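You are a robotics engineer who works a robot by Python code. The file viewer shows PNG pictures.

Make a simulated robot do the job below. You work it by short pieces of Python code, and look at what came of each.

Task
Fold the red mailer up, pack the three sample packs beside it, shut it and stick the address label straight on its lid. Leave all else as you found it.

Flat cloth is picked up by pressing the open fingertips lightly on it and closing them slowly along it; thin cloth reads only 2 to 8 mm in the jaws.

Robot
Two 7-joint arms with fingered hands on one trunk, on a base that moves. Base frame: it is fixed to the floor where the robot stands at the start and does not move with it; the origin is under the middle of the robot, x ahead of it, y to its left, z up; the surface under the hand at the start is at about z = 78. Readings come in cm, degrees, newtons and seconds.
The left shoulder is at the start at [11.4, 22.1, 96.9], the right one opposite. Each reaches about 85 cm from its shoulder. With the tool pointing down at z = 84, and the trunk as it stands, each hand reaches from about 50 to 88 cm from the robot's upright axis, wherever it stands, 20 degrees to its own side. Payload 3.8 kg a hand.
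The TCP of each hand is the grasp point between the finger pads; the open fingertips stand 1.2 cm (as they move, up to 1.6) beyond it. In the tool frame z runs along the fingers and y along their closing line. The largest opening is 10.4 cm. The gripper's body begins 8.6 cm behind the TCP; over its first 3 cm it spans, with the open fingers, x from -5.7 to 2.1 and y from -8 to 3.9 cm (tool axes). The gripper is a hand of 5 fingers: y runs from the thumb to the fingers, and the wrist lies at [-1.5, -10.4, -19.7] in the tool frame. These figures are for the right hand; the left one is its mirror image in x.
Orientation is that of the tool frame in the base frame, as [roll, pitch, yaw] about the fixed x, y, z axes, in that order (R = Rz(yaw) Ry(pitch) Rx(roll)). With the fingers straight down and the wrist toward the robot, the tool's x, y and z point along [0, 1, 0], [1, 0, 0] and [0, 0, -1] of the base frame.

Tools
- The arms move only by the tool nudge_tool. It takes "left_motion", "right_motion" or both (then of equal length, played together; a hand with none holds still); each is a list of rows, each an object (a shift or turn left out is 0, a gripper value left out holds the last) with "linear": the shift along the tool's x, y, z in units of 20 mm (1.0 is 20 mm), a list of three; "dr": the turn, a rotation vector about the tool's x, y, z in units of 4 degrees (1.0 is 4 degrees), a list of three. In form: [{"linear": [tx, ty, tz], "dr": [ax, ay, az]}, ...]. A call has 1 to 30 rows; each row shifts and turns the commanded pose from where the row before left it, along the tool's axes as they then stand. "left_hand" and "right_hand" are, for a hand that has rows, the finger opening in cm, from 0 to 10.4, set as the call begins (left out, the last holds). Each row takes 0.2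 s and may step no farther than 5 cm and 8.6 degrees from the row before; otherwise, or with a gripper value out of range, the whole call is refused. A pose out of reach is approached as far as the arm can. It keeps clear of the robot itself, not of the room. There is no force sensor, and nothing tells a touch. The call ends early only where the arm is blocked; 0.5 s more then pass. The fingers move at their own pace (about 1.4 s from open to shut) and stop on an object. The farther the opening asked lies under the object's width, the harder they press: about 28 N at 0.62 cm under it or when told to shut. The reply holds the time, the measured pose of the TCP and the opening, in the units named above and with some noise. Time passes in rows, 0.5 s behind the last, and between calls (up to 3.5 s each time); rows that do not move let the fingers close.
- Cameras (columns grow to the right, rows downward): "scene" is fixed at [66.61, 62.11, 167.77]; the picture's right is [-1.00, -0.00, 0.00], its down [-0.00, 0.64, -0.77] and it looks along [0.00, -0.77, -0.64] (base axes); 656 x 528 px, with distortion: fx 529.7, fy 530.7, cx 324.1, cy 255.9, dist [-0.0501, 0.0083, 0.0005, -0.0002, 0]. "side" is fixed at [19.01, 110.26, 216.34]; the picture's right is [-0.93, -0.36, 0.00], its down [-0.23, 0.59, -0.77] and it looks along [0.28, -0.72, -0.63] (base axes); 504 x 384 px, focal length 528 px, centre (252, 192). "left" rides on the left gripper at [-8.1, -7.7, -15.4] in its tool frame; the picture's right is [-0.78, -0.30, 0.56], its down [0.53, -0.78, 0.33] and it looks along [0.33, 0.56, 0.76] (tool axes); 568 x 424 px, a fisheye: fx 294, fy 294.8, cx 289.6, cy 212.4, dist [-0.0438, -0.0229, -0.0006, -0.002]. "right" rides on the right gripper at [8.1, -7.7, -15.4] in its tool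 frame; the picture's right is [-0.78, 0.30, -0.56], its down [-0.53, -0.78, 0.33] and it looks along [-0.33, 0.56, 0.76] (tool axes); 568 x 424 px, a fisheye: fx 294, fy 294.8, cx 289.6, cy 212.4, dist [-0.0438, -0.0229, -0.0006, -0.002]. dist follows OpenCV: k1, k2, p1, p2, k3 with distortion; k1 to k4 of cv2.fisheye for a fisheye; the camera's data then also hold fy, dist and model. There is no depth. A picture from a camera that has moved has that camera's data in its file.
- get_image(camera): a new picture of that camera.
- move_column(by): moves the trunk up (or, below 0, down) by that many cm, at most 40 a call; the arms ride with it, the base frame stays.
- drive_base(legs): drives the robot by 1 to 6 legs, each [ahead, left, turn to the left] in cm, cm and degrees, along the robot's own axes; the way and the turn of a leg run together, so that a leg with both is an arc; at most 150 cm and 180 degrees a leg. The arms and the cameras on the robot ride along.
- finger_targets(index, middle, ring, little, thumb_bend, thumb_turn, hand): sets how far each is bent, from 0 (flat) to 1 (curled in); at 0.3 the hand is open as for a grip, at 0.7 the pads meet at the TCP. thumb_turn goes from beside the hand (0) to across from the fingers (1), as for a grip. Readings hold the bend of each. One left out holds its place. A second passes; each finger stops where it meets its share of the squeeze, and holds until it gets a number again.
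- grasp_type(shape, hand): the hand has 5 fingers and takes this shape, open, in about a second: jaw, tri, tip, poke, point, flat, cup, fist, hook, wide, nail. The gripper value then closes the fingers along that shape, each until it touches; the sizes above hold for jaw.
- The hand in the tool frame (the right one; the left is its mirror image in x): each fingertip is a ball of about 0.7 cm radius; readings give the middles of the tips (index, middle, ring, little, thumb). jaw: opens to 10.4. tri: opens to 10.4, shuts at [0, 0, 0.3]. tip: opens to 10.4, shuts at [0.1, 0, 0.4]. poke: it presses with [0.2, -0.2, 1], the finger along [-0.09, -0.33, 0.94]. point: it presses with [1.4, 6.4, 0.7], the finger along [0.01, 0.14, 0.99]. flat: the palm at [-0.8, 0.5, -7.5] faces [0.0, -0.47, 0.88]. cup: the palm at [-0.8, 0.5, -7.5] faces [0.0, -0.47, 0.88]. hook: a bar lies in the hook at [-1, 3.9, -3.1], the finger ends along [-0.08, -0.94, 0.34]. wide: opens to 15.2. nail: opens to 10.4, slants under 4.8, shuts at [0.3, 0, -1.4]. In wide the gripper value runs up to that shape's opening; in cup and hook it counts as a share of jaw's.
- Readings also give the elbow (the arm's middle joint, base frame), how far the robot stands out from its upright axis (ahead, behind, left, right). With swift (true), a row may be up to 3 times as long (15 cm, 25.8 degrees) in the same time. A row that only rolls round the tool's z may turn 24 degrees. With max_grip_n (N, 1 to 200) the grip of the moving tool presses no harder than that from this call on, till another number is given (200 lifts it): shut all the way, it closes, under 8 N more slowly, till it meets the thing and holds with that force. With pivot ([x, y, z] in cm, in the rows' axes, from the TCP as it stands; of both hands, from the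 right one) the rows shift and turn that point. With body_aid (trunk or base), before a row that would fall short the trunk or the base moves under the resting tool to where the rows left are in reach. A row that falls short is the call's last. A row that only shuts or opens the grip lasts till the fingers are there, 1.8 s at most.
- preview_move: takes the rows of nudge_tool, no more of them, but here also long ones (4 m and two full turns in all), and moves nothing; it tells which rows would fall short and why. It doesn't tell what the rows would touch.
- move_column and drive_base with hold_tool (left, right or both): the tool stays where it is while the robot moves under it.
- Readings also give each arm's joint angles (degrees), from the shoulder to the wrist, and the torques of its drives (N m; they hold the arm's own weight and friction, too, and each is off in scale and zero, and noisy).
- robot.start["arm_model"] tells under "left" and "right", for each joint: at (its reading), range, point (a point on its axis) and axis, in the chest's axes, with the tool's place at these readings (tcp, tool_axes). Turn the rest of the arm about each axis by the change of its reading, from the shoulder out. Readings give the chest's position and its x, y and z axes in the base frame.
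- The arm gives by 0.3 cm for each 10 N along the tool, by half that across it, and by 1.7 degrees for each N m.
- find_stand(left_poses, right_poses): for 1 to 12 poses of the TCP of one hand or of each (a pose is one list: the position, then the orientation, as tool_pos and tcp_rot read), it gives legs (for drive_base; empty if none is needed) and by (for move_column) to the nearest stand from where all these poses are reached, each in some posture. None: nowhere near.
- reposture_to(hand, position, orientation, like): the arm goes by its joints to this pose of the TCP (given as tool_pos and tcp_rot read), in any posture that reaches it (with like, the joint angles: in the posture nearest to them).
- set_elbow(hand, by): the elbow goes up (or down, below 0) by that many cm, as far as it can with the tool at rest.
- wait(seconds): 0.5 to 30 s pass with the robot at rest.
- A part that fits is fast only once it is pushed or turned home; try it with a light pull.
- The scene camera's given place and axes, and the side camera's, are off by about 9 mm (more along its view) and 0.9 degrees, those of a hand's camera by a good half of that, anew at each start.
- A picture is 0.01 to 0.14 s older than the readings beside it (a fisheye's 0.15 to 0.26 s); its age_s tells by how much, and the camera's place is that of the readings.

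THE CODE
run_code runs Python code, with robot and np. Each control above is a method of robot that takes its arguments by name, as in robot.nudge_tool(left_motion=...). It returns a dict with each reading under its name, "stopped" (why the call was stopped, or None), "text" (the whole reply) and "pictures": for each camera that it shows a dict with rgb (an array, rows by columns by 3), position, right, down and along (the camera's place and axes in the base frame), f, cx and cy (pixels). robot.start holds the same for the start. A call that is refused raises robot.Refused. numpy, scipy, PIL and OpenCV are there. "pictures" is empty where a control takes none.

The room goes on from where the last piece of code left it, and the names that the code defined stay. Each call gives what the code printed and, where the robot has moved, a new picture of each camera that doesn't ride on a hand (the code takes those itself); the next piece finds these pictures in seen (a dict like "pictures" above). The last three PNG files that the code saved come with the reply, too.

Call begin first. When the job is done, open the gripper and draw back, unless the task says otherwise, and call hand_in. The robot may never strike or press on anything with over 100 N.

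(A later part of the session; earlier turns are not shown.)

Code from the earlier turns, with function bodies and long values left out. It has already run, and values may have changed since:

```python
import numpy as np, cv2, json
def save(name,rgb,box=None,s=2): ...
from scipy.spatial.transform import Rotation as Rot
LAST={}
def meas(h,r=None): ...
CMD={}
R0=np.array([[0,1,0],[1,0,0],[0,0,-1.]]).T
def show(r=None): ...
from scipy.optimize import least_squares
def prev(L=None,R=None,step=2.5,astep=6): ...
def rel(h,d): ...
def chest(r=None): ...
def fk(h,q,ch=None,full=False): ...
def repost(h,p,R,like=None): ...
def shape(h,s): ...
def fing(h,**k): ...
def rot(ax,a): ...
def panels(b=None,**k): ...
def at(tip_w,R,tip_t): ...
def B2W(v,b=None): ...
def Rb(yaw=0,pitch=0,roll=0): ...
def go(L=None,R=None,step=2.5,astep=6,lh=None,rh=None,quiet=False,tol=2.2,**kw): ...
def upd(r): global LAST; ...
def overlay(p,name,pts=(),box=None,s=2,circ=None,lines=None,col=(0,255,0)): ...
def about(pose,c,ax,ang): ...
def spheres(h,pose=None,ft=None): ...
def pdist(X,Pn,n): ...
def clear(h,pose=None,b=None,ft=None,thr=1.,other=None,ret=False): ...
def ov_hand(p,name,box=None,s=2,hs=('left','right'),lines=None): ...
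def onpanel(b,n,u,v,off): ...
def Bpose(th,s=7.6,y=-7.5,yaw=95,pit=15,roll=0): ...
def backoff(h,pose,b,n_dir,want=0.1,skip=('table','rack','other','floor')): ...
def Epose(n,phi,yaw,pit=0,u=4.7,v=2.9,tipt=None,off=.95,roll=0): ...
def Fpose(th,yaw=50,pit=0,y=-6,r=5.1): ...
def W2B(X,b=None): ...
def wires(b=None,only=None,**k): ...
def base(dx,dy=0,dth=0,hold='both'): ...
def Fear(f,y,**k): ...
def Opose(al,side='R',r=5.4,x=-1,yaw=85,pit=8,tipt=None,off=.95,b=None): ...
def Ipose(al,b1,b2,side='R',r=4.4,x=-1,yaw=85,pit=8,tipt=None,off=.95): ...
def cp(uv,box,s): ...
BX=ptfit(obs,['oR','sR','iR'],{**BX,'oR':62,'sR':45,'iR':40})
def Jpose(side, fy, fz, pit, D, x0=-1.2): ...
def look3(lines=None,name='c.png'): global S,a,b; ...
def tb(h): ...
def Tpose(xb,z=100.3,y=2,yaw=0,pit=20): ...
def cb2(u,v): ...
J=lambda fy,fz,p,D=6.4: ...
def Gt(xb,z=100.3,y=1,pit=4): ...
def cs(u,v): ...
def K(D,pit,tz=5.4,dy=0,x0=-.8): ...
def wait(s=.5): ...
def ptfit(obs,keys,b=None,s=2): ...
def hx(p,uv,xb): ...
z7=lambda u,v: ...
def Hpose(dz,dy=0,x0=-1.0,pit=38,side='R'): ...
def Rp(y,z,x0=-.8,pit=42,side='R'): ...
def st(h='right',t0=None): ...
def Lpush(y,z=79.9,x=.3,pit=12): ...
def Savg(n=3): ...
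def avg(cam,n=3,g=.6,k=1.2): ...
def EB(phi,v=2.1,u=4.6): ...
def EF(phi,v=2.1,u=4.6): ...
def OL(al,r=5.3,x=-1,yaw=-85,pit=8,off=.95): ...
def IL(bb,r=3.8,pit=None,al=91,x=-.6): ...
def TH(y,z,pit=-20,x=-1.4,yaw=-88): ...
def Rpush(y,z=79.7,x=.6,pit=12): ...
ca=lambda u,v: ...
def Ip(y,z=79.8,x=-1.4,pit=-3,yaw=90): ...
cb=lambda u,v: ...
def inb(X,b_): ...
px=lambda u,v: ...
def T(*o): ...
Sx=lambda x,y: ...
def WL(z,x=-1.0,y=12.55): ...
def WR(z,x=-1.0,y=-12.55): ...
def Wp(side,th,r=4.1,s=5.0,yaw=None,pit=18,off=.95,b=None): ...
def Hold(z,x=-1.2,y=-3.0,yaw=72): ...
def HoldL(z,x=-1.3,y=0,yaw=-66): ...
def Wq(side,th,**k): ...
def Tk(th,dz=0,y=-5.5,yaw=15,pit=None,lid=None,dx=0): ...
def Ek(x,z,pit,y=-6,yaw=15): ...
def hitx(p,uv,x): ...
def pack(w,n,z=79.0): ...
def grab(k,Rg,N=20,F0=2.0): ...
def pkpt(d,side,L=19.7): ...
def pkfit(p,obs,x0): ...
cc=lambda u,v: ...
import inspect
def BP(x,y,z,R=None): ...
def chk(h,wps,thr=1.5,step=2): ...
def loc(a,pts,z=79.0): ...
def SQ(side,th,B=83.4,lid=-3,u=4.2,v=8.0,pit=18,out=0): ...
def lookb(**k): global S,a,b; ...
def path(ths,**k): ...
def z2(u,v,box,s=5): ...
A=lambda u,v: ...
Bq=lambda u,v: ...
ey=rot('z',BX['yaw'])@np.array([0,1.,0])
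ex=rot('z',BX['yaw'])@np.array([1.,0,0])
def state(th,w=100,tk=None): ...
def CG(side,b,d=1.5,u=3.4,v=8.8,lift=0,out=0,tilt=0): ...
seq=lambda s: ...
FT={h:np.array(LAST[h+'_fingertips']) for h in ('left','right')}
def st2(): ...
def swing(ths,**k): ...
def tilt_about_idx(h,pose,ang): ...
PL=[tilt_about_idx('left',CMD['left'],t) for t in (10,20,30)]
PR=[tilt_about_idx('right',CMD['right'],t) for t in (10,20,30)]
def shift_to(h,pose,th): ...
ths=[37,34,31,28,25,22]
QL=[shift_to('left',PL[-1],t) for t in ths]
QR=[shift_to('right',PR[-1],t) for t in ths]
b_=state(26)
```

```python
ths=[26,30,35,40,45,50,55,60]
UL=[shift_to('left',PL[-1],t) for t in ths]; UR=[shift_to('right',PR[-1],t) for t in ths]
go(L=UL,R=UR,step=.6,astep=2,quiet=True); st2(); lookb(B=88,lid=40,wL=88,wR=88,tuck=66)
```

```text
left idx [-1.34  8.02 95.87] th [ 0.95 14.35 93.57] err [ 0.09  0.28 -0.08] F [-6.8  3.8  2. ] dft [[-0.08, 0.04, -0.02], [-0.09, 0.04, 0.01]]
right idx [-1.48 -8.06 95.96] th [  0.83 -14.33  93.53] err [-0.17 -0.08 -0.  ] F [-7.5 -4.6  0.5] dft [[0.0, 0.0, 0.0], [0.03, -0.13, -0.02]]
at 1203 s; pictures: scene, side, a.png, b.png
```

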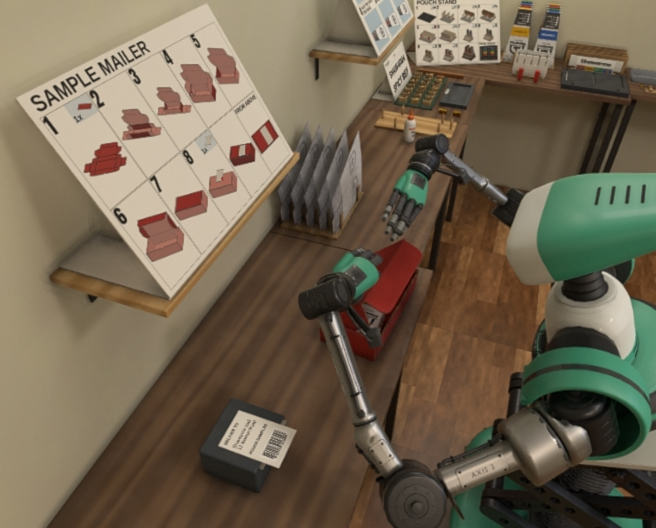

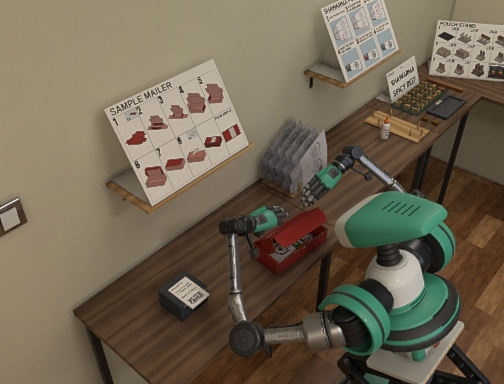

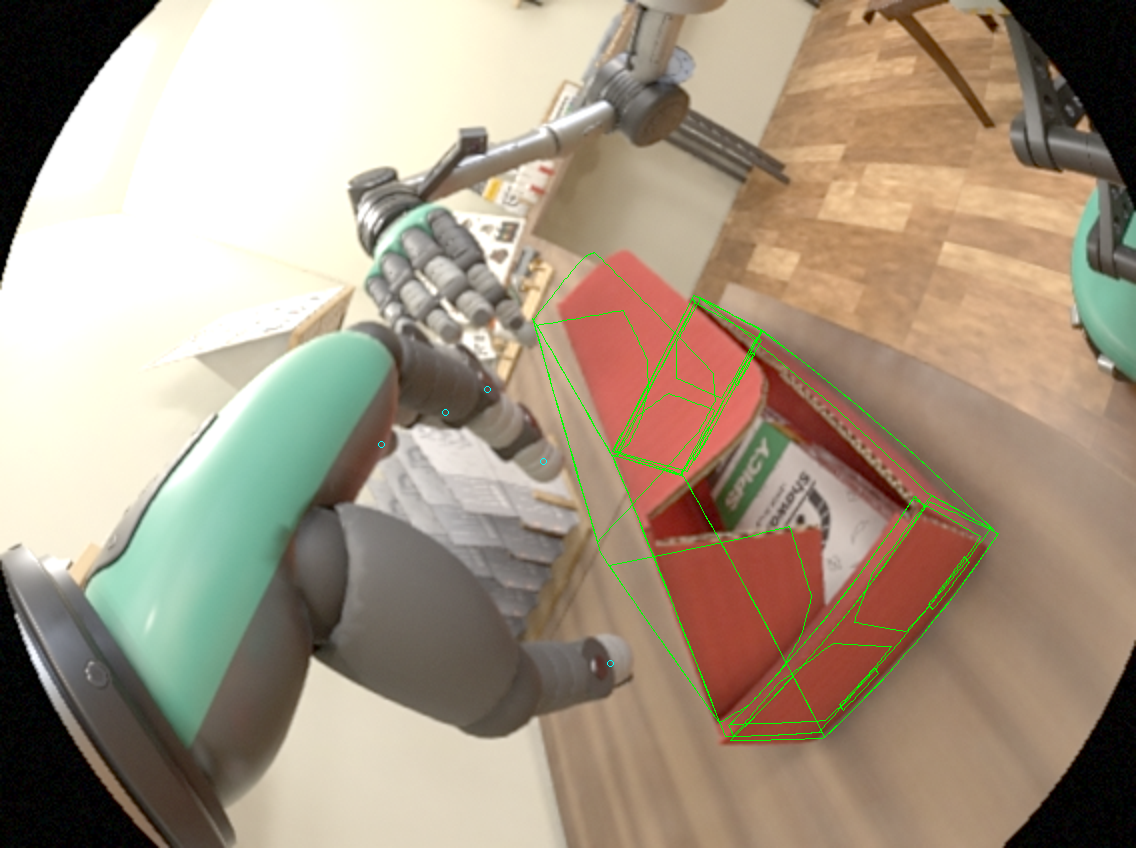

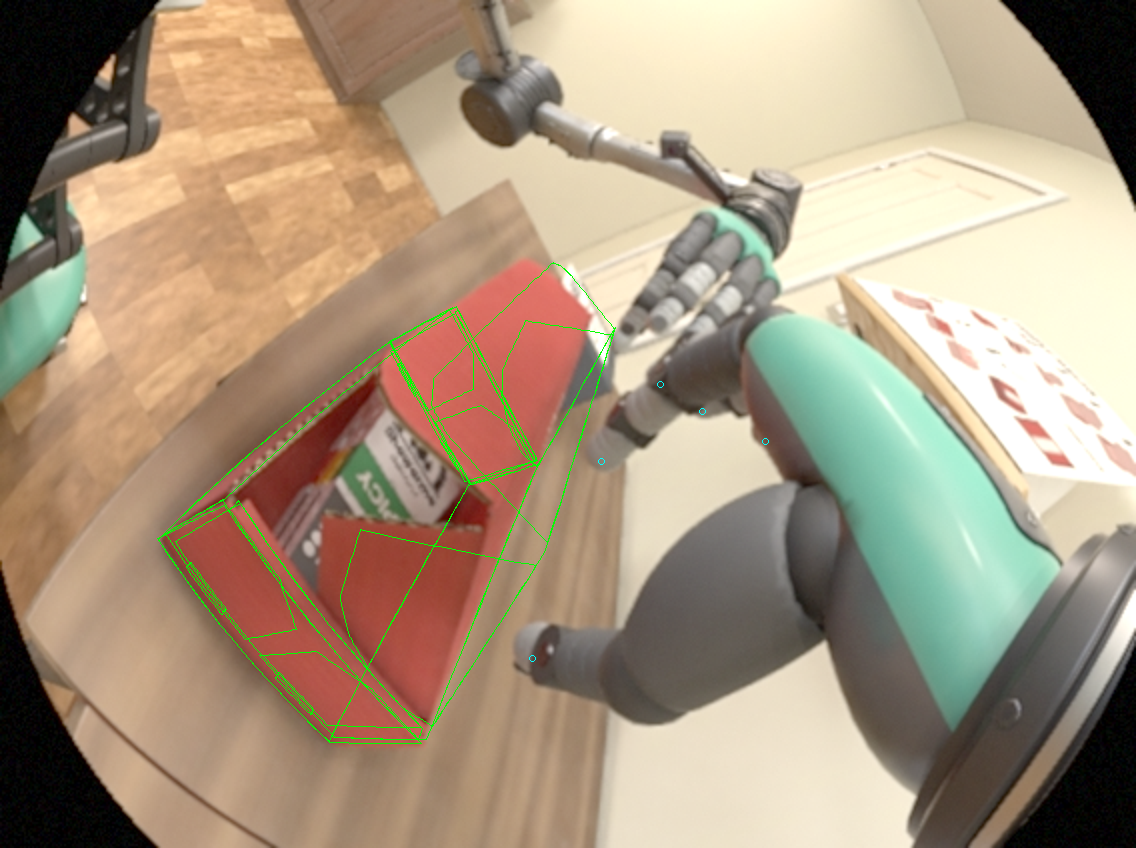

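```python
a=avg('left',4); b=avg('right',4)
save('a.png',a['rgb'],(260,110,520,390),4); save('b.png',b['rgb'],(60,110,320,390),4)
```

```text
at 1203 s; pictures: a.png, b.png
```

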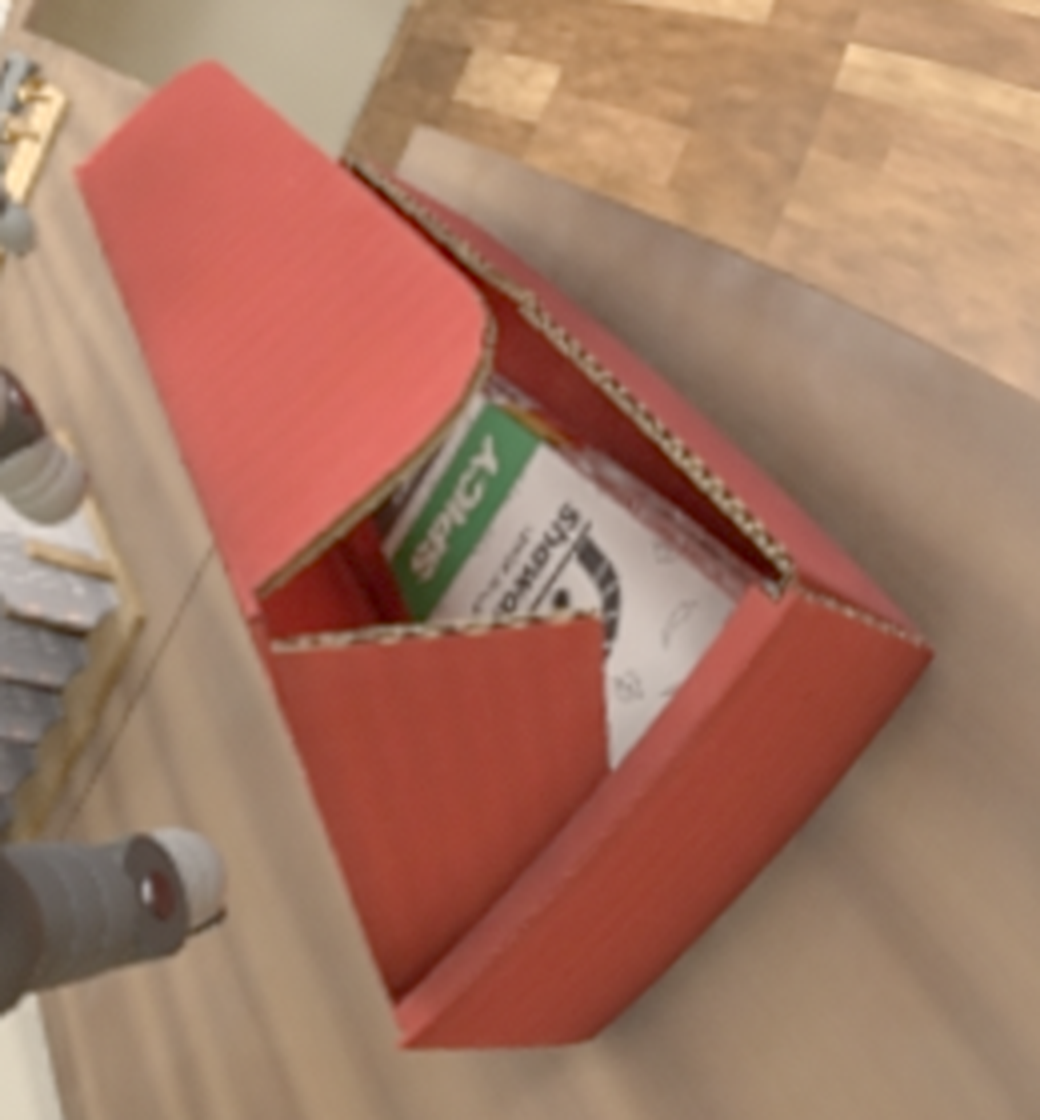

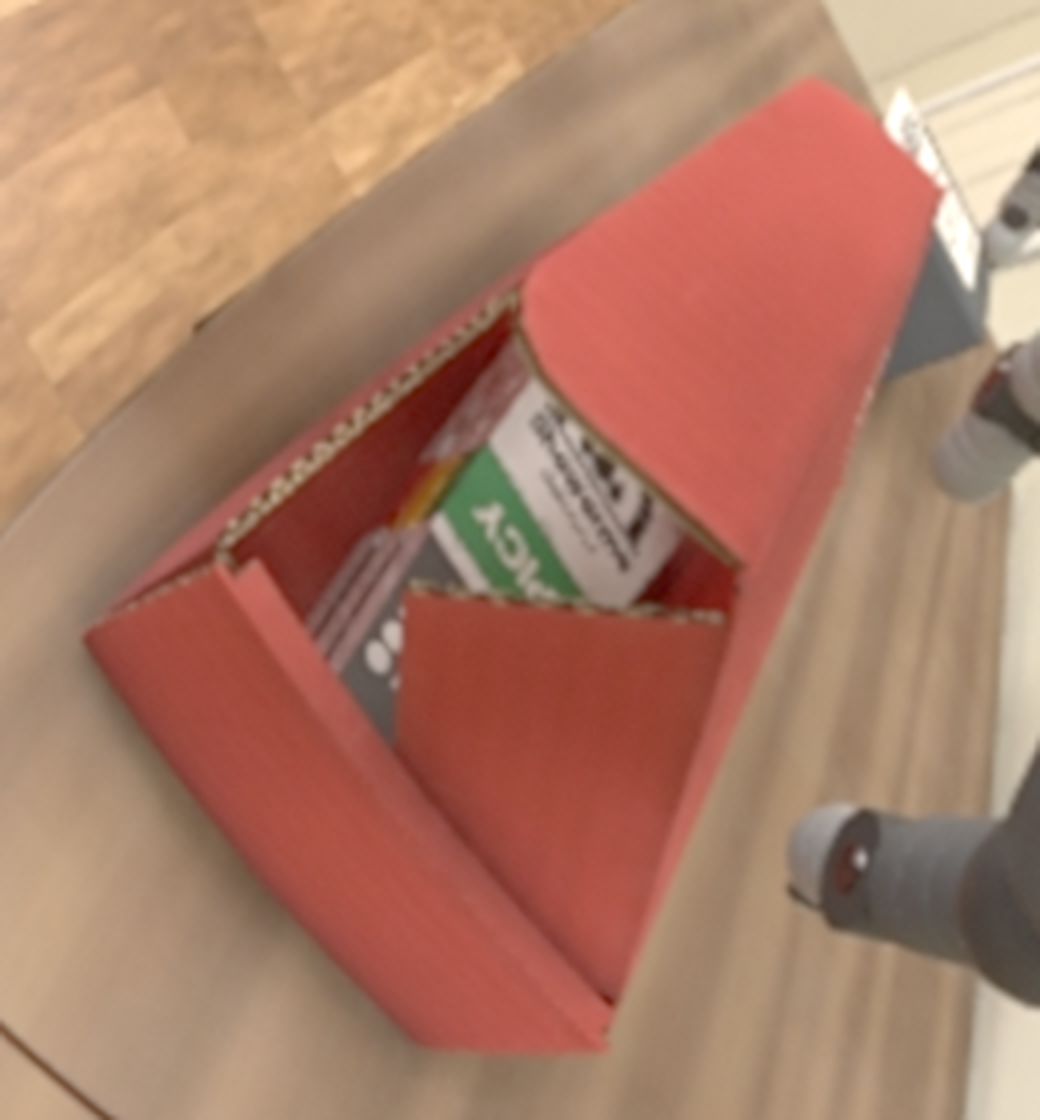

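```python
A=lambda u,v:z2(u,v,(260,110),4); Bq=lambda u,v:z2(u,v,(60,110),4)
obs=[(a,A(262,598),'tuck',('v',7)),(a,A(80,172),'tuck',('v',0)),(a,A(478,385),'tuck',('v',6)),(a,A(207,60),'tuck',('v',2)),(a,A(598,615),'wL',('v',5)),(a,A(272,645),'wL',('v',6)),
     (a,A(930,652),'floor',('v',3)),(a,A(792,574),'F',('v',1)),(a,A(343,160),'F',('v',2)),(a,A(404,1046),'oL',('p',6.3,0,0)) if False else (a,A(592,1040),'floor',('v',2)),
     (b,Bq(742,568),'tuck',('v',0)),(b,Bq(942,190),'tuck',('v',7)),(b,Bq(537,372),'tuck',('v',1)),(b,Bq(815,78),'tuck',('v',5)),(b,Bq(408,585),'wR',('v',5)),(b,Bq(724,618),'wR',('v',6)),
     (b,Bq(86,637),'floor',('v',0)),(b,Bq(222,548),'F',('v',2)),(b,Bq(422,1044),'floor',('v',1))]
b2=ptfit(obs,['x','y','yaw','B','lid','wL','wR','tuck','F'],{**BX,'B':88,'lid':47,'wL':88,'wR':88})
BX.update(b2); print('theta',180-BX['B']-BX['lid'])
overlay(a,'a.png',lines=wires(BX)); overlay(b,'b.png',lines=wires(BX))
```

```text
{'x': 61.95, 'y': -2.01, 'yaw': -6.43, 'B': 93.25, 'lid': 42.27, 'wL': 89.73, 'wR': 90.78, 'tuck': 63.74, 'F': 88.27} [-1.4  0.6 -0.4 -1.2  1.   2.  -1.9 -2.8  3.5 -2.6  0.8  1.1  3.2  0.7  2.   0.9  2.9 -1.1  0.2  1.1  0.4  2.4  0.4  1.8 -2.3 -0.7  2.5  0.6 -1.1 -1.   0.2
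  1.9 -0.9  0.9 -0.3  2.2 -0.8  1.4]
theta 44.48
at 1203 s; pictures: a.png, b.png
```

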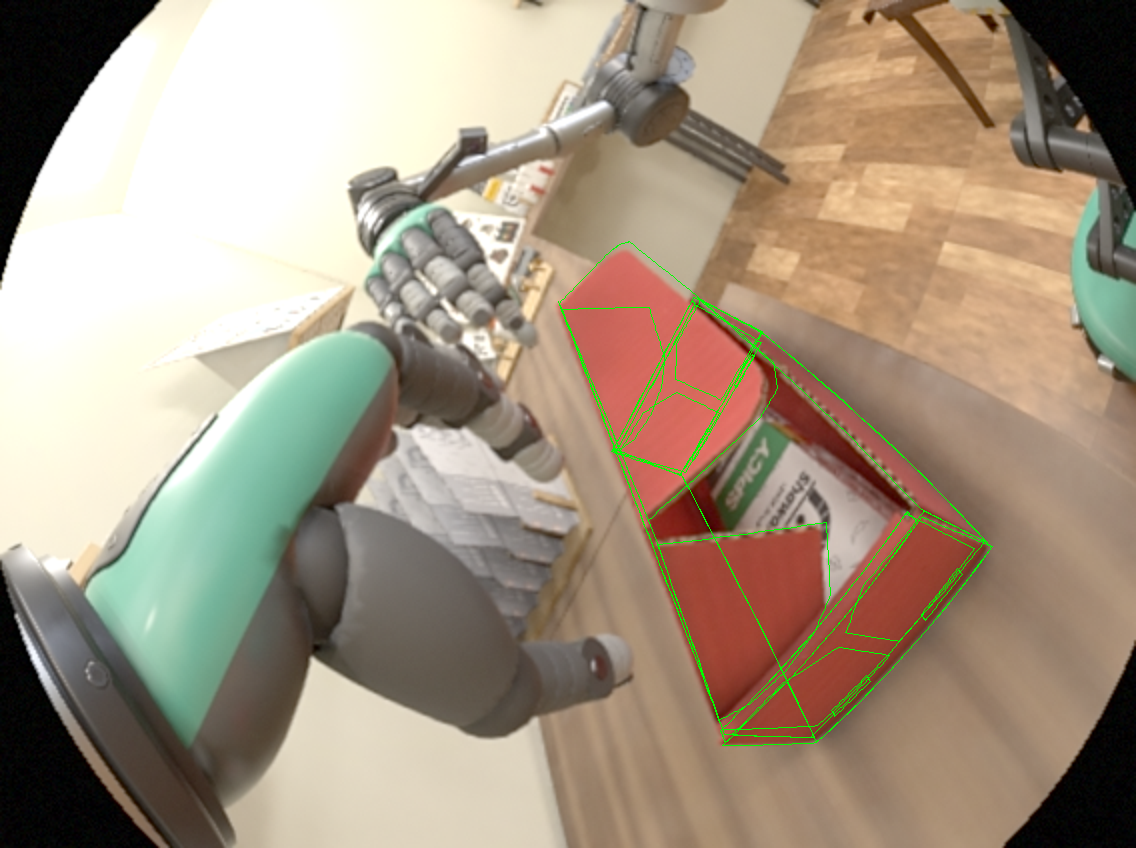

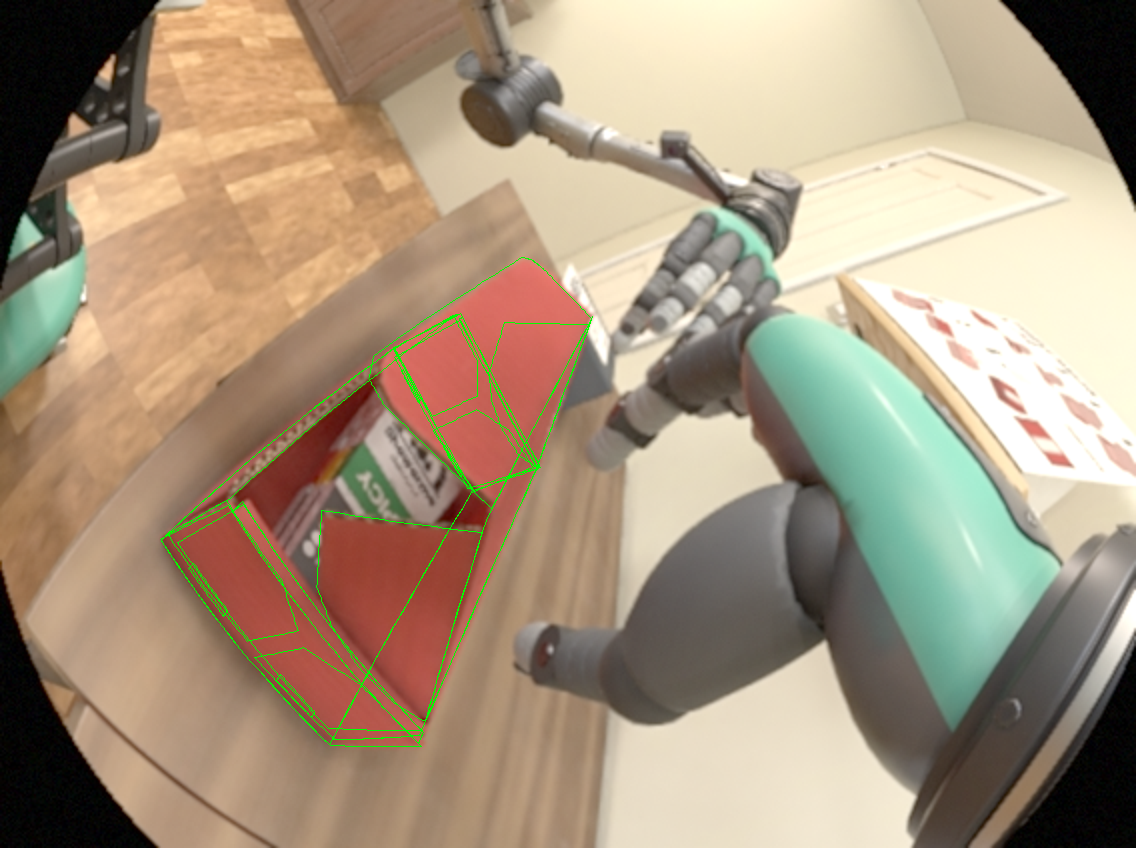

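```python
BX.update(B=90.5,lid=45,x=61.85,yaw=-6.2)
ey=rot('z',BX['yaw'])@np.array([0,1.,0]); ex=rot('z',BX['yaw'])@np.array([1.,0,0]); ez=np.array([0,0,1.])
go(L=rel('left',ey*7+ez*3),R=rel('right',-ey*7+ez*3),step=2,quiet=True)
go(L=(np.array([62,22,98.]),Rb(-80,25)),R=(np.array([52,-22,100.]),Rb(35,15)),step=2.5)
base(-5,0,-18)
shape('left','flat'); shape('right','tip'); go(R=CMD['right'],rh=4.4,quiet=True); wait(1.5)
for h in ('left','right'): print(h,np.array(LAST[h+'_fingertips']).round(2).tolist(),LAST[h+'_bend'])
show()
```

```text
left [62.2  22.1  97.87]  err [ 0.2   0.1  -0.13] ang 0.4 gap 5.55 q [86.4, 54.3, -29.6, 92.2, 124.5, -88.3, -43.4]
right [ 51.75 -21.96 100.26]  err [-0.25  0.04  0.26] ang 0.4 gap 5.53 q [33.5, 79.0, 36.7, 134.2, 101.0, -82.3, 18.9]
chest [10.84  1.45 98.58] [4.58, 2.58, -38.5]
left [[-1.19, 9.66, -2.53], [1.12, 10.54, -1.87], [3.25, 9.8, -2.39], [5.41, 7.33, -3.29], [-4.11, 5.67, -4.71]] [0.0, 0.0, 0.0, 0.02, 0.7, 0.0]
right [[0.0, 2.83, 0.34], [-0.9, -0.42, -4.71], [-2.52, -0.63, -5.49], [-3.68, -0.82, -6.15], [0.05, -2.98, 0.28]] [0.53, 0.93, 0.95, 0.96, 0.54, 1.0]
left [62.16 21.89 97.83]  err [0. 0. 0.] ang 0.0 gap 0.0 q [62.3, 85.7, -14.1, 91.9, 140.9, -83.0, -54.3]
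right [ 51.76 -22.   100.2 ]  err [ 0.  0. -0.] ang 0.0 gap 4.24 q [0.8, 127.7, 44.8, 114.9, 129.8, -38.2, -0.5]
at 1217 s; pictures: scene, side
```

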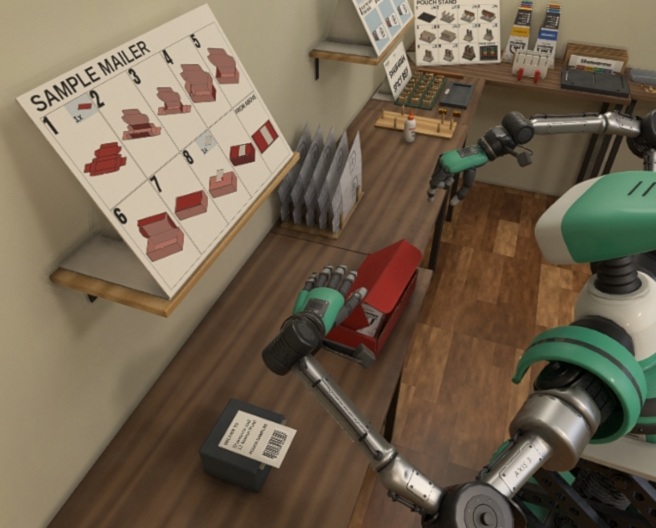

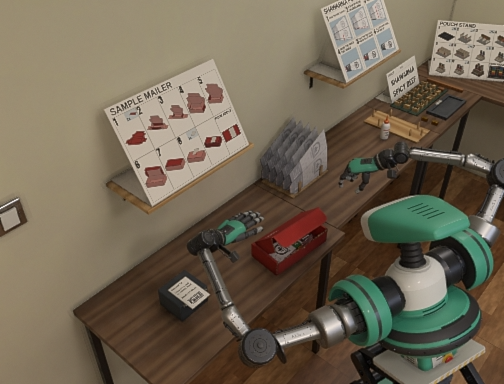

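```python
print(robot.start['arm_model']['right']['range'], LAST['right_elbow'],LAST['left_elbow'])
FT={h:np.array(LAST[h+'_fingertips']) for h in ('left','right')}
def BS(x=7.55,y=-3.0,z=81.6,s=35,toe=0):
    f_t=np.array([0,.814,.581]); n_t=np.array([0,-.581,.814])
    f=-ey*np.cos(np.radians(s))-ez*np.sin(np.radians(s)); n=-ex
    R=Rot.align_vectors([n,f],[n_t,f_t])[0].as_matrix()
    R=Rot.from_rotvec(np.radians(-toe)*ez).as_matrix()@R
    return at(B2W([x,y,z]),R,FT['left'][1])
for x in (7.5,7.8):
    p=BS(x); print(x,[W2B(q).round(1).tolist() for q in p[0]+FT['left']@p[1].T],'wrist',(p[0]+p[1]@[1.5,-10.4,-19.7]).round(1),clear('left',p,thr=1.))
def stt(th,tk,B=90.5): return {**BX,'B':B,'lid':180-th-B,'tuck':tk}
def TG(th,tk,d=3.9,y0=0,yaw=10,lift=0,B=90.5,verbose=False):
    b=stt(th,tk,B); it,tt=FT['right'][0],FT['right'][4]; Ld=np.linalg.norm(it-tt)
    Tw=onpanel(b,'tuck',d,y0,-.92-lift)
    f=lambda s:(lambda q:q+ey*((q-Tw)@ex)*np.tan(np.radians(yaw)))(onpanel(b,'lid',12.5-s,y0,-.92-lift))
    from scipy.optimize import brentq
    s=brentq(lambda s:np.linalg.norm(f(s)-Tw)-Ld,-1,8); Iw=f(s)
    side=rot('z',yaw)@ey
    R=Rot.align_vectors([(Iw-Tw)/Ld,side],[(it-tt)/Ld,[1,0,0]],weights=[np.inf,1])[0].as_matrix()
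    if verbose: print(th,tk,'s',round(s,1),'thumb',W2B(Tw).round(2),'tip',W2B(onpanel(b,'tuck',5.7,0,0)).round(2),'pitch',np.degrees(np.arcsin(R[2,1])).round(0))
    return (Tw-R@tt,R)
for th,tk in [(44,64),(32,66),(31,85),(30,106),(25,102),(20,99)]:
    p=TG(th,tk,verbose=True); print('   ',clear('right',p,stt(th,tk),thr=.8,other=(BS(7.8),None)))
r=prev(L=[BS(14,2,92),BS(9.5),BS(7.8)],R=[TG(44,64,lift=.7),TG(32,66),TG(30,106),TG(20,99)],step=3.5,astep=8)
```

```text
[[-66.0, 170.0], [-23.0, 147.0], [-147.0, 147.0], [2.0, 144.0], [-164.0, 164.0], [-115.0, 115.0], [-172.0, 172.0]] [-6.9, -44.78, 114.65] [48.73, 32.76, 96.78]
7.5 [[7.5, -3.4, 84.1], [7.5, -3.0, 81.6], [7.5, -1.0, 80.4], [6.8, 2.3, 80.1], [7.0, -1.4, 89.1]] wrist [73.8 16.5 97. ] {'B': (-0.6, 'lit3'), 'lid': (0.1, 'mid1'), 'wL': (0.9, 'palm')}
7.8 [[7.8, -3.4, 84.1], [7.8, -3.0, 81.6], [7.8, -1.0, 80.4], [7.1, 2.3, 80.1], [7.3, -1.4, 89.1]] wrist [74.1 16.4 97. ] {'B': (-0.3, 'lit3'), 'lid': (0.3, 'palm')}
44 64 s 1.5 thumb [-6.53  0.   92.69] tip [-7.9   0.   91.21] pitch 1.0
    {'lid': (0.0, 'idx3'), 'tuck': (-0.0, 'th3')}
32 66 s 1.6 thumb [-7.9   0.   89.69] tip [-8.88  0.   87.92] pitch 14.0
    {'lid': (0.0, 'idx3'), 'tuck': (-0.0, 'th3')}
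31 85 s 2.0 thumb [-7.31  0.   88.3 ] tip [-7.62  0.   86.31] pitch 25.0
    {'lid': (0.0, 'idx3'), 'tuck': (-0.0, 'th3')}
30 106 s 3.1 thumb [-6.22  0.   87.17] tip [-5.76 -0.   85.2 ] pitch 29.0
    {'lid': (-0.1, 'mid2'), 'tuck': (-0.1, 'mid2')}
25 102 s 2.9 thumb [-6.66  0.   86.17] tip [-6.17  0.   84.21] pitch 34.0
    {'lid': (0.0, 'idx3'), 'tuck': (-0.0, 'th3')}
20 99 s 2.7 thumb [-6.95  0.   85.1 ] tip [-6.39 -0.   83.16] pitch 39.0
    {'F': (-0.1, 'th3'), 'lid': (0.0, 'idx3'), 'tuck': (-0.0, 'th3')}
right hand would fall short: row 8, 9, 10, 11, 12 (row 8: joint 2 at its end (1 is at the shoulder); short by 0.7 cm and 1.0 degrees; another posture of the arm reaches the last pose; with body_aid the robot looks for a place from which the rows are in reach)
left fingertips at the last pose, as now bent (base frame): [[62.7, -30.1, 84.2], [62.9, -29.8, 81.7], [63.8, -27.9, 80.4], [64.6, -24.7, 80.2], [63.1, -28.1, 89.1]]
right fingertips at the last pose, as now bent (base frame): [[55.4, -21.8, 88.6], [49.7, -21.0, 90.6], [48.5, -22.4, 91.0], [47.7, -23.3, 91.5], [51.0, -20.5, 85.1]]
at 1217 s; pictures: scene, side
```

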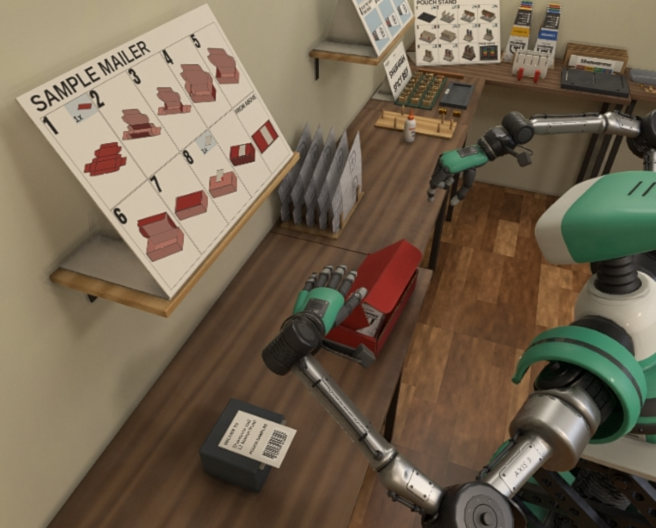

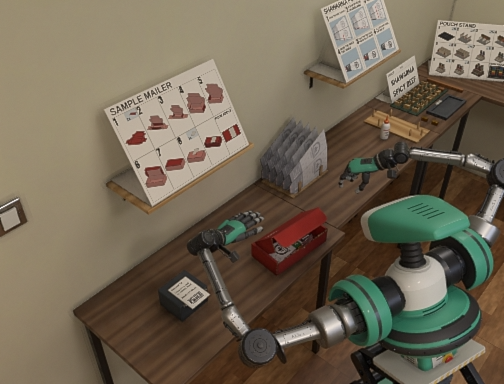

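```python
upd(robot.set_elbow(hand='right',by=-18)); show()
fing('right',middle=.25,ring=.25,little=.25); wait(2.5)
FT={h:np.array(LAST[h+'_fingertips']) for h in ('left','right')}; print(FT['right'])
def BS(x=7.7,y=-2.5,z=80.8,s=45,toe=0,tw=0):
    f_t=np.array([0,.814,.581]); n_t=np.array([0,-.581,.814])
    f=-ey*np.cos(np.radians(s))-ez*np.sin(np.radians(s)); n=-ex
    R=Rot.align_vectors([n,f],[n_t,f_t])[0].as_matrix()
    R=Rot.from_rotvec(np.radians(-toe)*ez).as_matrix()@Rot.from_rotvec(np.radians(tw)*f).as_matrix()@R
    return at(B2W([x,y,z]),R,FT['left'][1])
def perlink(h,p,b,names=('B','lid')):
    X,r,N=spheres(h,p); Pn=panels(b); d=np.min([pdist(X,Pn,n) for n in names],0)-r; o={}
    for n,v in zip(N,d): o[n]=min(o.get(n,9),v)
    return {n:round(float(v),2) for n,v in o.items() if v<1}
for tw in (-6,0,6):
    p=BS(7.8,tw=tw); print(tw,[W2B(q).round(1).tolist() for q in p[0]+FT['left']@p[1].T],perlink('left',p,stt(30,100)),clear('left',p,thr=1).get('table'))
r=prev(L=[BS(14,2,92),BS(9.5),BS(7.8)],R=[TG(44,64,lift=.7),TG(32,66),TG(30,106),TG(20,99)],step=3.5,astep=8)
```

```text
left [62.3  21.96 97.84]  err [0.14 0.06 0.01] ang 0.0 gap 0.0 q [63.8, 85.9, -15.3, 91.8, 141.1, -83.1, -54.2]
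right [ 51.79 -21.99 100.11]  err [ 0.03  0.01 -0.09] ang 0.1 gap 4.25 q [-63.4, 122.2, 119.6, 114.9, 95.1, -68.6, 15.0]
[[ 0.    2.88  0.33]
 [-1.08  6.78  0.28]
 [-2.67  5.64 -0.14]
 [-4.11  3.82 -1.66]
 [ 0.05 -2.98  0.28]]
-6 [[8.1, -3.3, 83.2], [7.8, -2.5, 80.8], [7.6, -0.4, 79.9], [6.6, 3.0, 80.2], [7.8, -2.2, 88.5]] {'idx3': 0.72, 'mid1': 0.36, 'mid2': 0.39, 'mid3': 0.43, 'ring1': 0.74, 'ring2': 0.79, 'ring3': 0.2, 'lit1': 0.83, 'lit2': 0.73, 'lit3': -0.76} None
0 [[7.8, -3.4, 83.2], [7.8, -2.5, 80.8], [7.8, -0.4, 79.9], [7.1, 3.0, 80.2], [7.3, -2.2, 88.5]] {'idx3': 0.48, 'mid1': 0.36, 'mid2': 0.39, 'mid3': 0.43, 'ring1': 0.96, 'ring3': 0.42, 'lit3': -0.31} None
6 [[7.6, -3.3, 83.2], [7.8, -2.5, 80.8], [8.0, -0.4, 79.9], [7.5, 3.1, 80.1], [6.7, -2.2, 88.4]] {'idx2': 0.91, 'idx3': 0.24, 'mid1': 0.36, 'mid2': 0.39, 'mid3': 0.43, 'ring3': 0.64, 'lit3': 0.15} None
right hand would fall short: row 8, 9, 10, 11, 12 (row 8: joint 2 at its end (1 is at the shoulder); short by 0.7 cm and 1.0 degrees; another posture of the arm reaches the last pose; with body_aid the robot looks for a place from which the rows are in reach)
left fingertips at the last pose, as now bent (base frame): [[62.7, -30.1, 83.3], [63.2, -29.4, 80.8], [64.1, -27.4, 80.0], [65.0, -24.1, 80.2], [62.8, -28.9, 88.5]]
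right fingertips at the last pose, as now bent (base frame): [[55.5, -21.8, 88.6], [58.0, -23.7, 91.0], [56.4, -24.9, 90.8], [53.8, -25.6, 90.8], [50.9, -20.5, 85.1]]
at 1222 s; pictures: scene, side
```

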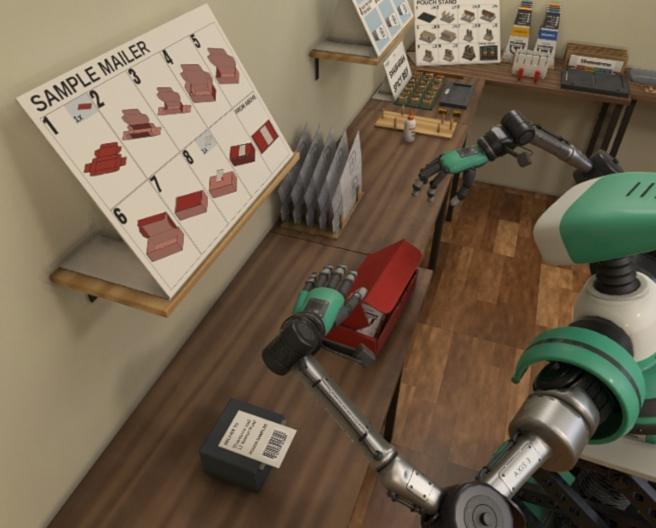

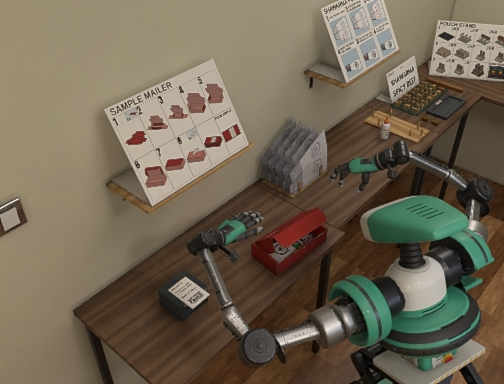

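```python
for yaw in (20,30,40):
    print(yaw); r=prev(R=[TG(44,64,lift=.7,yaw=yaw),TG(32,66,yaw=yaw),TG(30,106,yaw=yaw),TG(20,99,yaw=yaw)],step=3.5,astep=8)
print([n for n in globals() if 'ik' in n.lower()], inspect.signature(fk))
```

```text
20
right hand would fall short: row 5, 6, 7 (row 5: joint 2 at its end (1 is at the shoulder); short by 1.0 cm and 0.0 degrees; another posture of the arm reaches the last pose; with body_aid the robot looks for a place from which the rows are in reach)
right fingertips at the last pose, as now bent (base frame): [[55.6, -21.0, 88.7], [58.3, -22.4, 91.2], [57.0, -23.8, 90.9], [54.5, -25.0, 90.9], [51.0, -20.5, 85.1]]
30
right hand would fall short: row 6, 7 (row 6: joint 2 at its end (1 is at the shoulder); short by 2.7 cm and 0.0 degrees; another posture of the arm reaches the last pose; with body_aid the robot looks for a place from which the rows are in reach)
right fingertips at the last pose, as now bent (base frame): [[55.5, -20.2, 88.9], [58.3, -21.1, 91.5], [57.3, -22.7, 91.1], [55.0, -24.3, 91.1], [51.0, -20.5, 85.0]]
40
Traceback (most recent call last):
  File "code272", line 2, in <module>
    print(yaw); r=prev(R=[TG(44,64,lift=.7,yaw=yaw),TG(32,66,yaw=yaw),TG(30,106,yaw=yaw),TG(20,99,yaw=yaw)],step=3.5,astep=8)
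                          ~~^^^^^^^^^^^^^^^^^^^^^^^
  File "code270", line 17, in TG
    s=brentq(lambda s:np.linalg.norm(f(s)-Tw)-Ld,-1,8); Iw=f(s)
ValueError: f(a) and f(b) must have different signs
at 1222 s; pictures: scene, side
```

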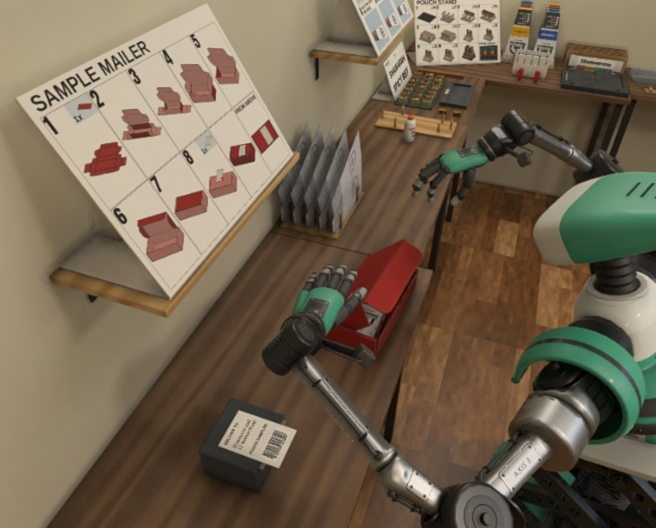

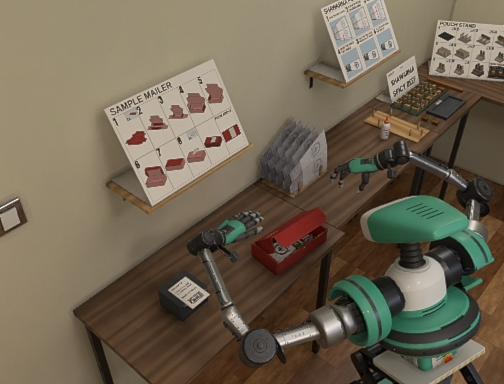

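```python
def ik(h,pose,q0,w=.002):
    rg=np.array(robot.start['arm_model'][h]['range']); q0=np.clip(np.array(q0,float),rg[:,0]+3,rg[:,1]-3)
    def f(q):
        p,R=fk(h,q)[:2]; return np.r_[p-pose[0],np.degrees(Rot.from_matrix(R@pose[1].T).as_rotvec())*.3,(q-q0)*w]
    r=least_squares(f,q0,bounds=(rg[:,0]+2,rg[:,1]-2)); return r.x,np.linalg.norm(r.fun[:6])
print(fk('right',LAST['right_joint angles'])[0],meas('right')[0])
rng=np.random.default_rng(0)
for pose in (TG(44,64,lift=.7,yaw=15),TG(30,106,yaw=15)):
    seenq=[]
    for i in range(25):
        q0=[rng.uniform(0,160),rng.uniform(20,140),rng.uniform(-120,60),100,rng.uniform(-160,160),rng.choice([-70,70]),rng.uniform(-150,150)]
        q,e=ik('right',pose,q0)
        if e<.1: seenq.append(np.r_[q.round(0),fk('right',q,full=True)[2][3].round(0)])
    for s in sorted(seenq,key=lambda s:s[0]): print(s.tolist())
    print()
```

```text
[ 51.82 -21.88 100.23] [ 51.71 -21.96 100.14]
[81.0, -16.0, -36.0, 101.0, 14.0, -113.0, 25.0, 34.0, -19.0, 85.0]
[84.0, -13.0, -38.0, 101.0, 19.0, -112.0, 29.0, 35.0, -21.0, 86.0]
[91.0, -5.0, -45.0, 101.0, 31.0, -108.0, 39.0, 36.0, -25.0, 89.0]
[107.0, 8.0, -60.0, 101.0, -128.0, 95.0, -127.0, 35.0, -31.0, 96.0]
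[108.0, 9.0, -61.0, 101.0, 53.0, -95.0, 53.0, 35.0, -31.0, 97.0]
[112.0, 10.0, -65.0, 101.0, -124.0, 92.0, -125.0, 35.0, -32.0, 98.0]
[118.0, 13.0, -70.0, 101.0, 61.0, -87.0, 58.0, 34.0, -33.0, 101.0]
[119.0, 13.0, -71.0, 101.0, 62.0, -86.0, 59.0, 34.0, -33.0, 101.0]
[122.0, 14.0, -74.0, 101.0, 65.0, -84.0, 60.0, 33.0, -34.0, 103.0]
[124.0, 15.0, -77.0, 101.0, -113.0, 82.0, -119.0, 33.0, -34.0, 104.0]
[127.0, 15.0, -80.0, 101.0, 69.0, -79.0, 62.0, 33.0, -34.0, 105.0]
[130.0, 16.0, -82.0, 101.0, 71.0, -77.0, 63.0, 32.0, -34.0, 106.0]
[131.0, 16.0, -83.0, 101.0, -108.0, 76.0, -117.0, 32.0, -34.0, 107.0]
[135.0, 16.0, -87.0, 101.0, -106.0, 73.0, -116.0, 31.0, -34.0, 108.0]
[154.0, 14.0, -106.0, 101.0, -91.0, 56.0, -113.0, 27.0, -32.0, 116.0]
[154.0, 14.0, -105.0, 101.0, 89.0, -56.0, 67.0, 27.0, -32.0, 116.0]

[62.0, -3.0, -47.0, 121.0, 0.0, -90.0, 29.0, 28.0, -24.0, 76.0]
[87.0, 15.0, -64.0, 121.0, -162.0, 85.0, -124.0, 32.0, -34.0, 86.0]
[89.0, 16.0, -65.0, 121.0, 19.0, -85.0, 58.0, 32.0, -34.0, 87.0]
[103.0, 20.0, -76.0, 121.0, -154.0, 80.0, -110.0, 32.0, -37.0, 93.0]
[127.0, 22.0, -95.0, 121.0, 36.0, -69.0, 88.0, 31.0, -37.0, 104.0]
[137.0, 21.0, -103.0, 121.0, 39.0, -64.0, 95.0, 30.0, -36.0, 108.0]
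[138.0, 20.0, -104.0, 121.0, -141.0, 64.0, -84.0, 30.0, -36.0, 109.0]
[146.0, 18.0, -110.0, 121.0, 41.0, -59.0, 102.0, 29.0, -34.0, 112.0]
[153.0, 15.0, -115.0, 121.0, -138.0, 55.0, -72.0, 28.0, -33.0, 115.0]
[164.0, 9.0, -123.0, 121.0, 43.0, -47.0, 118.0, 25.0, -29.0, 119.0]
[168.0, 7.0, -126.0, 121.0, -137.0, 44.0, -57.0, 24.0, -27.0, 120.0]
[168.0, 7.0, -126.0, 121.0, -137.0, 44.0, -57.0, 24.0, -27.0, 120.0]
at 1222 s; pictures: none, as the robot has not moved
```

```python
P0=(np.array([46,-32,103.]),Rb(20,10))
q,e=ik('right',P0,[105,70,-55,120,85,-85,10]); print(q.round(),e)
r=prev(R=P0); go(R=P0,step=2.5)
repost('right',*P0,like=q)
print(LAST['right_elbow'])
r=prev(R=[TG(44,64,lift=.7,yaw=15),TG(32,66,yaw=15),TG(30,106,yaw=15),TG(20,99,yaw=15)],step=3.5,astep=8)
```

```text
[112.  68. -46. 115.  96. -85.  18.] 0.00017899627909256308
every row is in reach
right fingertips at the last pose, as now bent (base frame): [[34.8, -46.5, 103.1], [38.4, -48.0, 103.9], [37.0, -49.4, 104.2], [34.9, -50.6, 105.4], [29.0, -45.8, 102.2]]
left [62.   21.94 97.88]  err [-0.16  0.05  0.05] ang 0.1 gap 0.0 q [62.2, 85.8, -14.5, 91.9, 141.0, -82.9, -54.6]
right [ 45.89 -32.02 103.28]  err [-0.11 -0.02  0.28] ang 0.2 gap 4.37 q [-46.0, 107.1, 108.1, 115.6, 101.6, -76.7, 17.1]
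[]
left [62.12 22.03 98.08]  err [-0.04  0.13  0.25] ang 0.3 gap 0.0 q [96.4, 88.1, -46.0, 91.6, 143.7, -83.2, -53.9]
right [ 45.87 -31.88 103.26]  err [-0.13  0.12  0.26] ang 0.4 gap 4.37 q [-45.4, 109.1, 112.8, 114.0, 102.1, -80.3, 17.8]
[-7.75, -50.49, 100.96]
right hand would fall short: row 8, 9, 10 (row 8: joint 2 at its end (1 is at the shoulder); short by 2.5 cm and 0.0 degrees; another posture of the arm reaches the last pose; with body_aid the robot looks for a place from which the rows are in reach)
right fingertips at the last pose, as now bent (base frame): [[55.6, -21.4, 88.7], [58.3, -23.0, 91.2], [57.6, -24.6, 91.5], [55.6, -25.9, 92.6], [51.0, -20.5, 85.1]]
at 1231 s; pictures: scene, side
```

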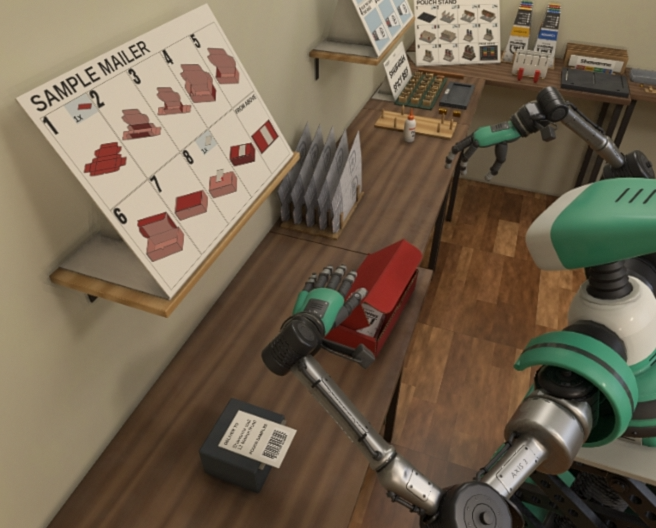

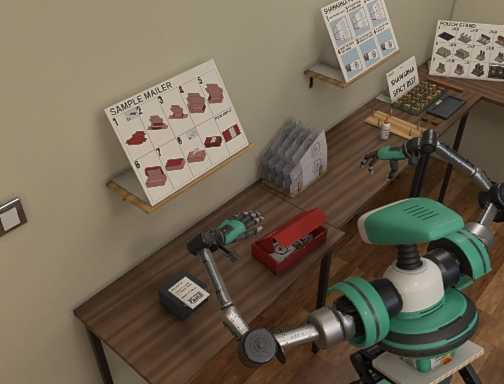

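```python
print(chest()[0],LAST['trunk travel left (down, up)'])
P1=(np.array([52,-8,103.]),Rb(10,5))
q,e=ik('right',P1,[115,25,-65,110,65,-85,50]); print(q.round(),e)
try:
    repost('right',*P1,like=q)
except robot.Refused as ex_: print('refused',ex_)
print(LAST['right_elbow'],chest()[0])
```

```text
[11.38  1.18 96.92] [-6.0, 39.6]
[ 128.   21.  -59.  104.   75. -102.   58.] 0.0004167670059320095
refused it found no way there; nothing moved
[-7.75, -50.49, 100.96] [11.38  1.18 96.92]
at 1231 s; pictures: scene, side
```

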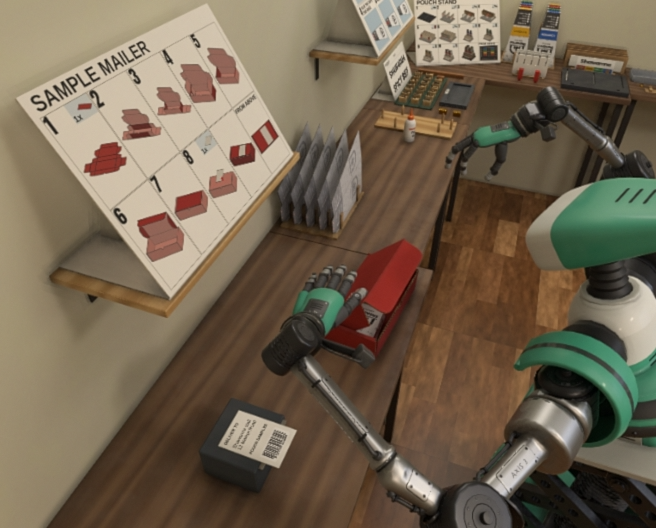

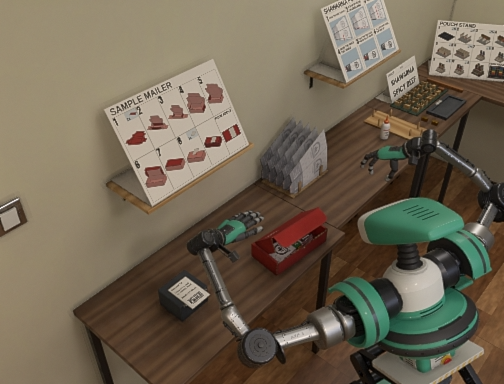

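```python
qq=np.array(LAST['right_joint angles']); 
for q_ in ([-45,92,113,114,102,-80,18],[30,90,38,114,102,-80,18],[100,88,-32,114,102,-80,18],[100,110,-32,114,102,-80,18]):
    p,R,pts,axs=fk('right',q_,full=True); print(q_,p.round(1),'elbow',pts[3].round(1),Rot.from_matrix(R@R0.T).as_euler('zxy',degrees=True).round())
print(pts[0].round(1),axs[0].round(2))
```

```text
[-45, 92, 113, 114, 102, -80, 18] [ 41.  -42.6 103.3] elbow [  1.9 -49.6  97.8] [ -3.   5. -14.]
[30, 90, 38, 114, 102, -80, 18] [ 40.3 -43.8 103.1] elbow [  1.  -49.4  97.5] [ -5.   5. -14.]
[100, 88, -32, 114, 102, -80, 18] [ 41.  -42.7 103.1] elbow [  2.  -49.6  97.2] [ -3.   6. -14.]
[100, 110, -32, 114, 102, -80, 18] [ 31.1 -52.6 104.5] elbow [ -8.  -45.2  99.7] [-23.  -4. -13.]
[ 10.2 -14.4  95.4] [-0.31 -0.95 -0.  ]
at 1231 s; pictures: none, as the robot has not moved
```

```python
p,R=fk('right',[100,88,-32,114,102,-80,18])[:2]
go(R=(p,R),step=2.5); print(LAST['right_elbow'])
P2=fk('right',[105,78,-40,114,100,-82,18])[:2]; print(P2[0])
try:
    repost('right',P2[0],P2[1],like=[105,78,-40,114,100,-82,18])
except robot.Refused as ex_: print('refused',ex_)
```

```text
left [62.07 21.9  97.89]  err [-0.09  0.01  0.06] ang 0.1 gap 0.0 q [95.0, 88.2, -46.8, 91.7, 144.0, -82.4, -55.0]
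right [ 41.18 -42.85 102.91]  err [ 0.18 -0.14 -0.16] ang 0.4 gap 4.37 q [-44.2, 90.6, 109.5, 114.1, 103.0, -77.7, 16.9]
[-16.14, -46.75, 98.28]
[ 44.11 -37.79 101.7 ]
[]
left [62.06 21.92 97.91]  err [-0.1   0.03  0.08] ang 0.2 gap 0.0 q [97.9, 88.3, -49.7, 91.7, 144.1, -82.4, -55.1]
right [ 44.01 -37.64 101.73]  err [-0.11  0.15  0.03] ang 0.3 gap 4.37 q [101.5, 77.1, -35.5, 114.0, 99.2, -83.3, 18.3]
at 1237 s; pictures: scene, side
```

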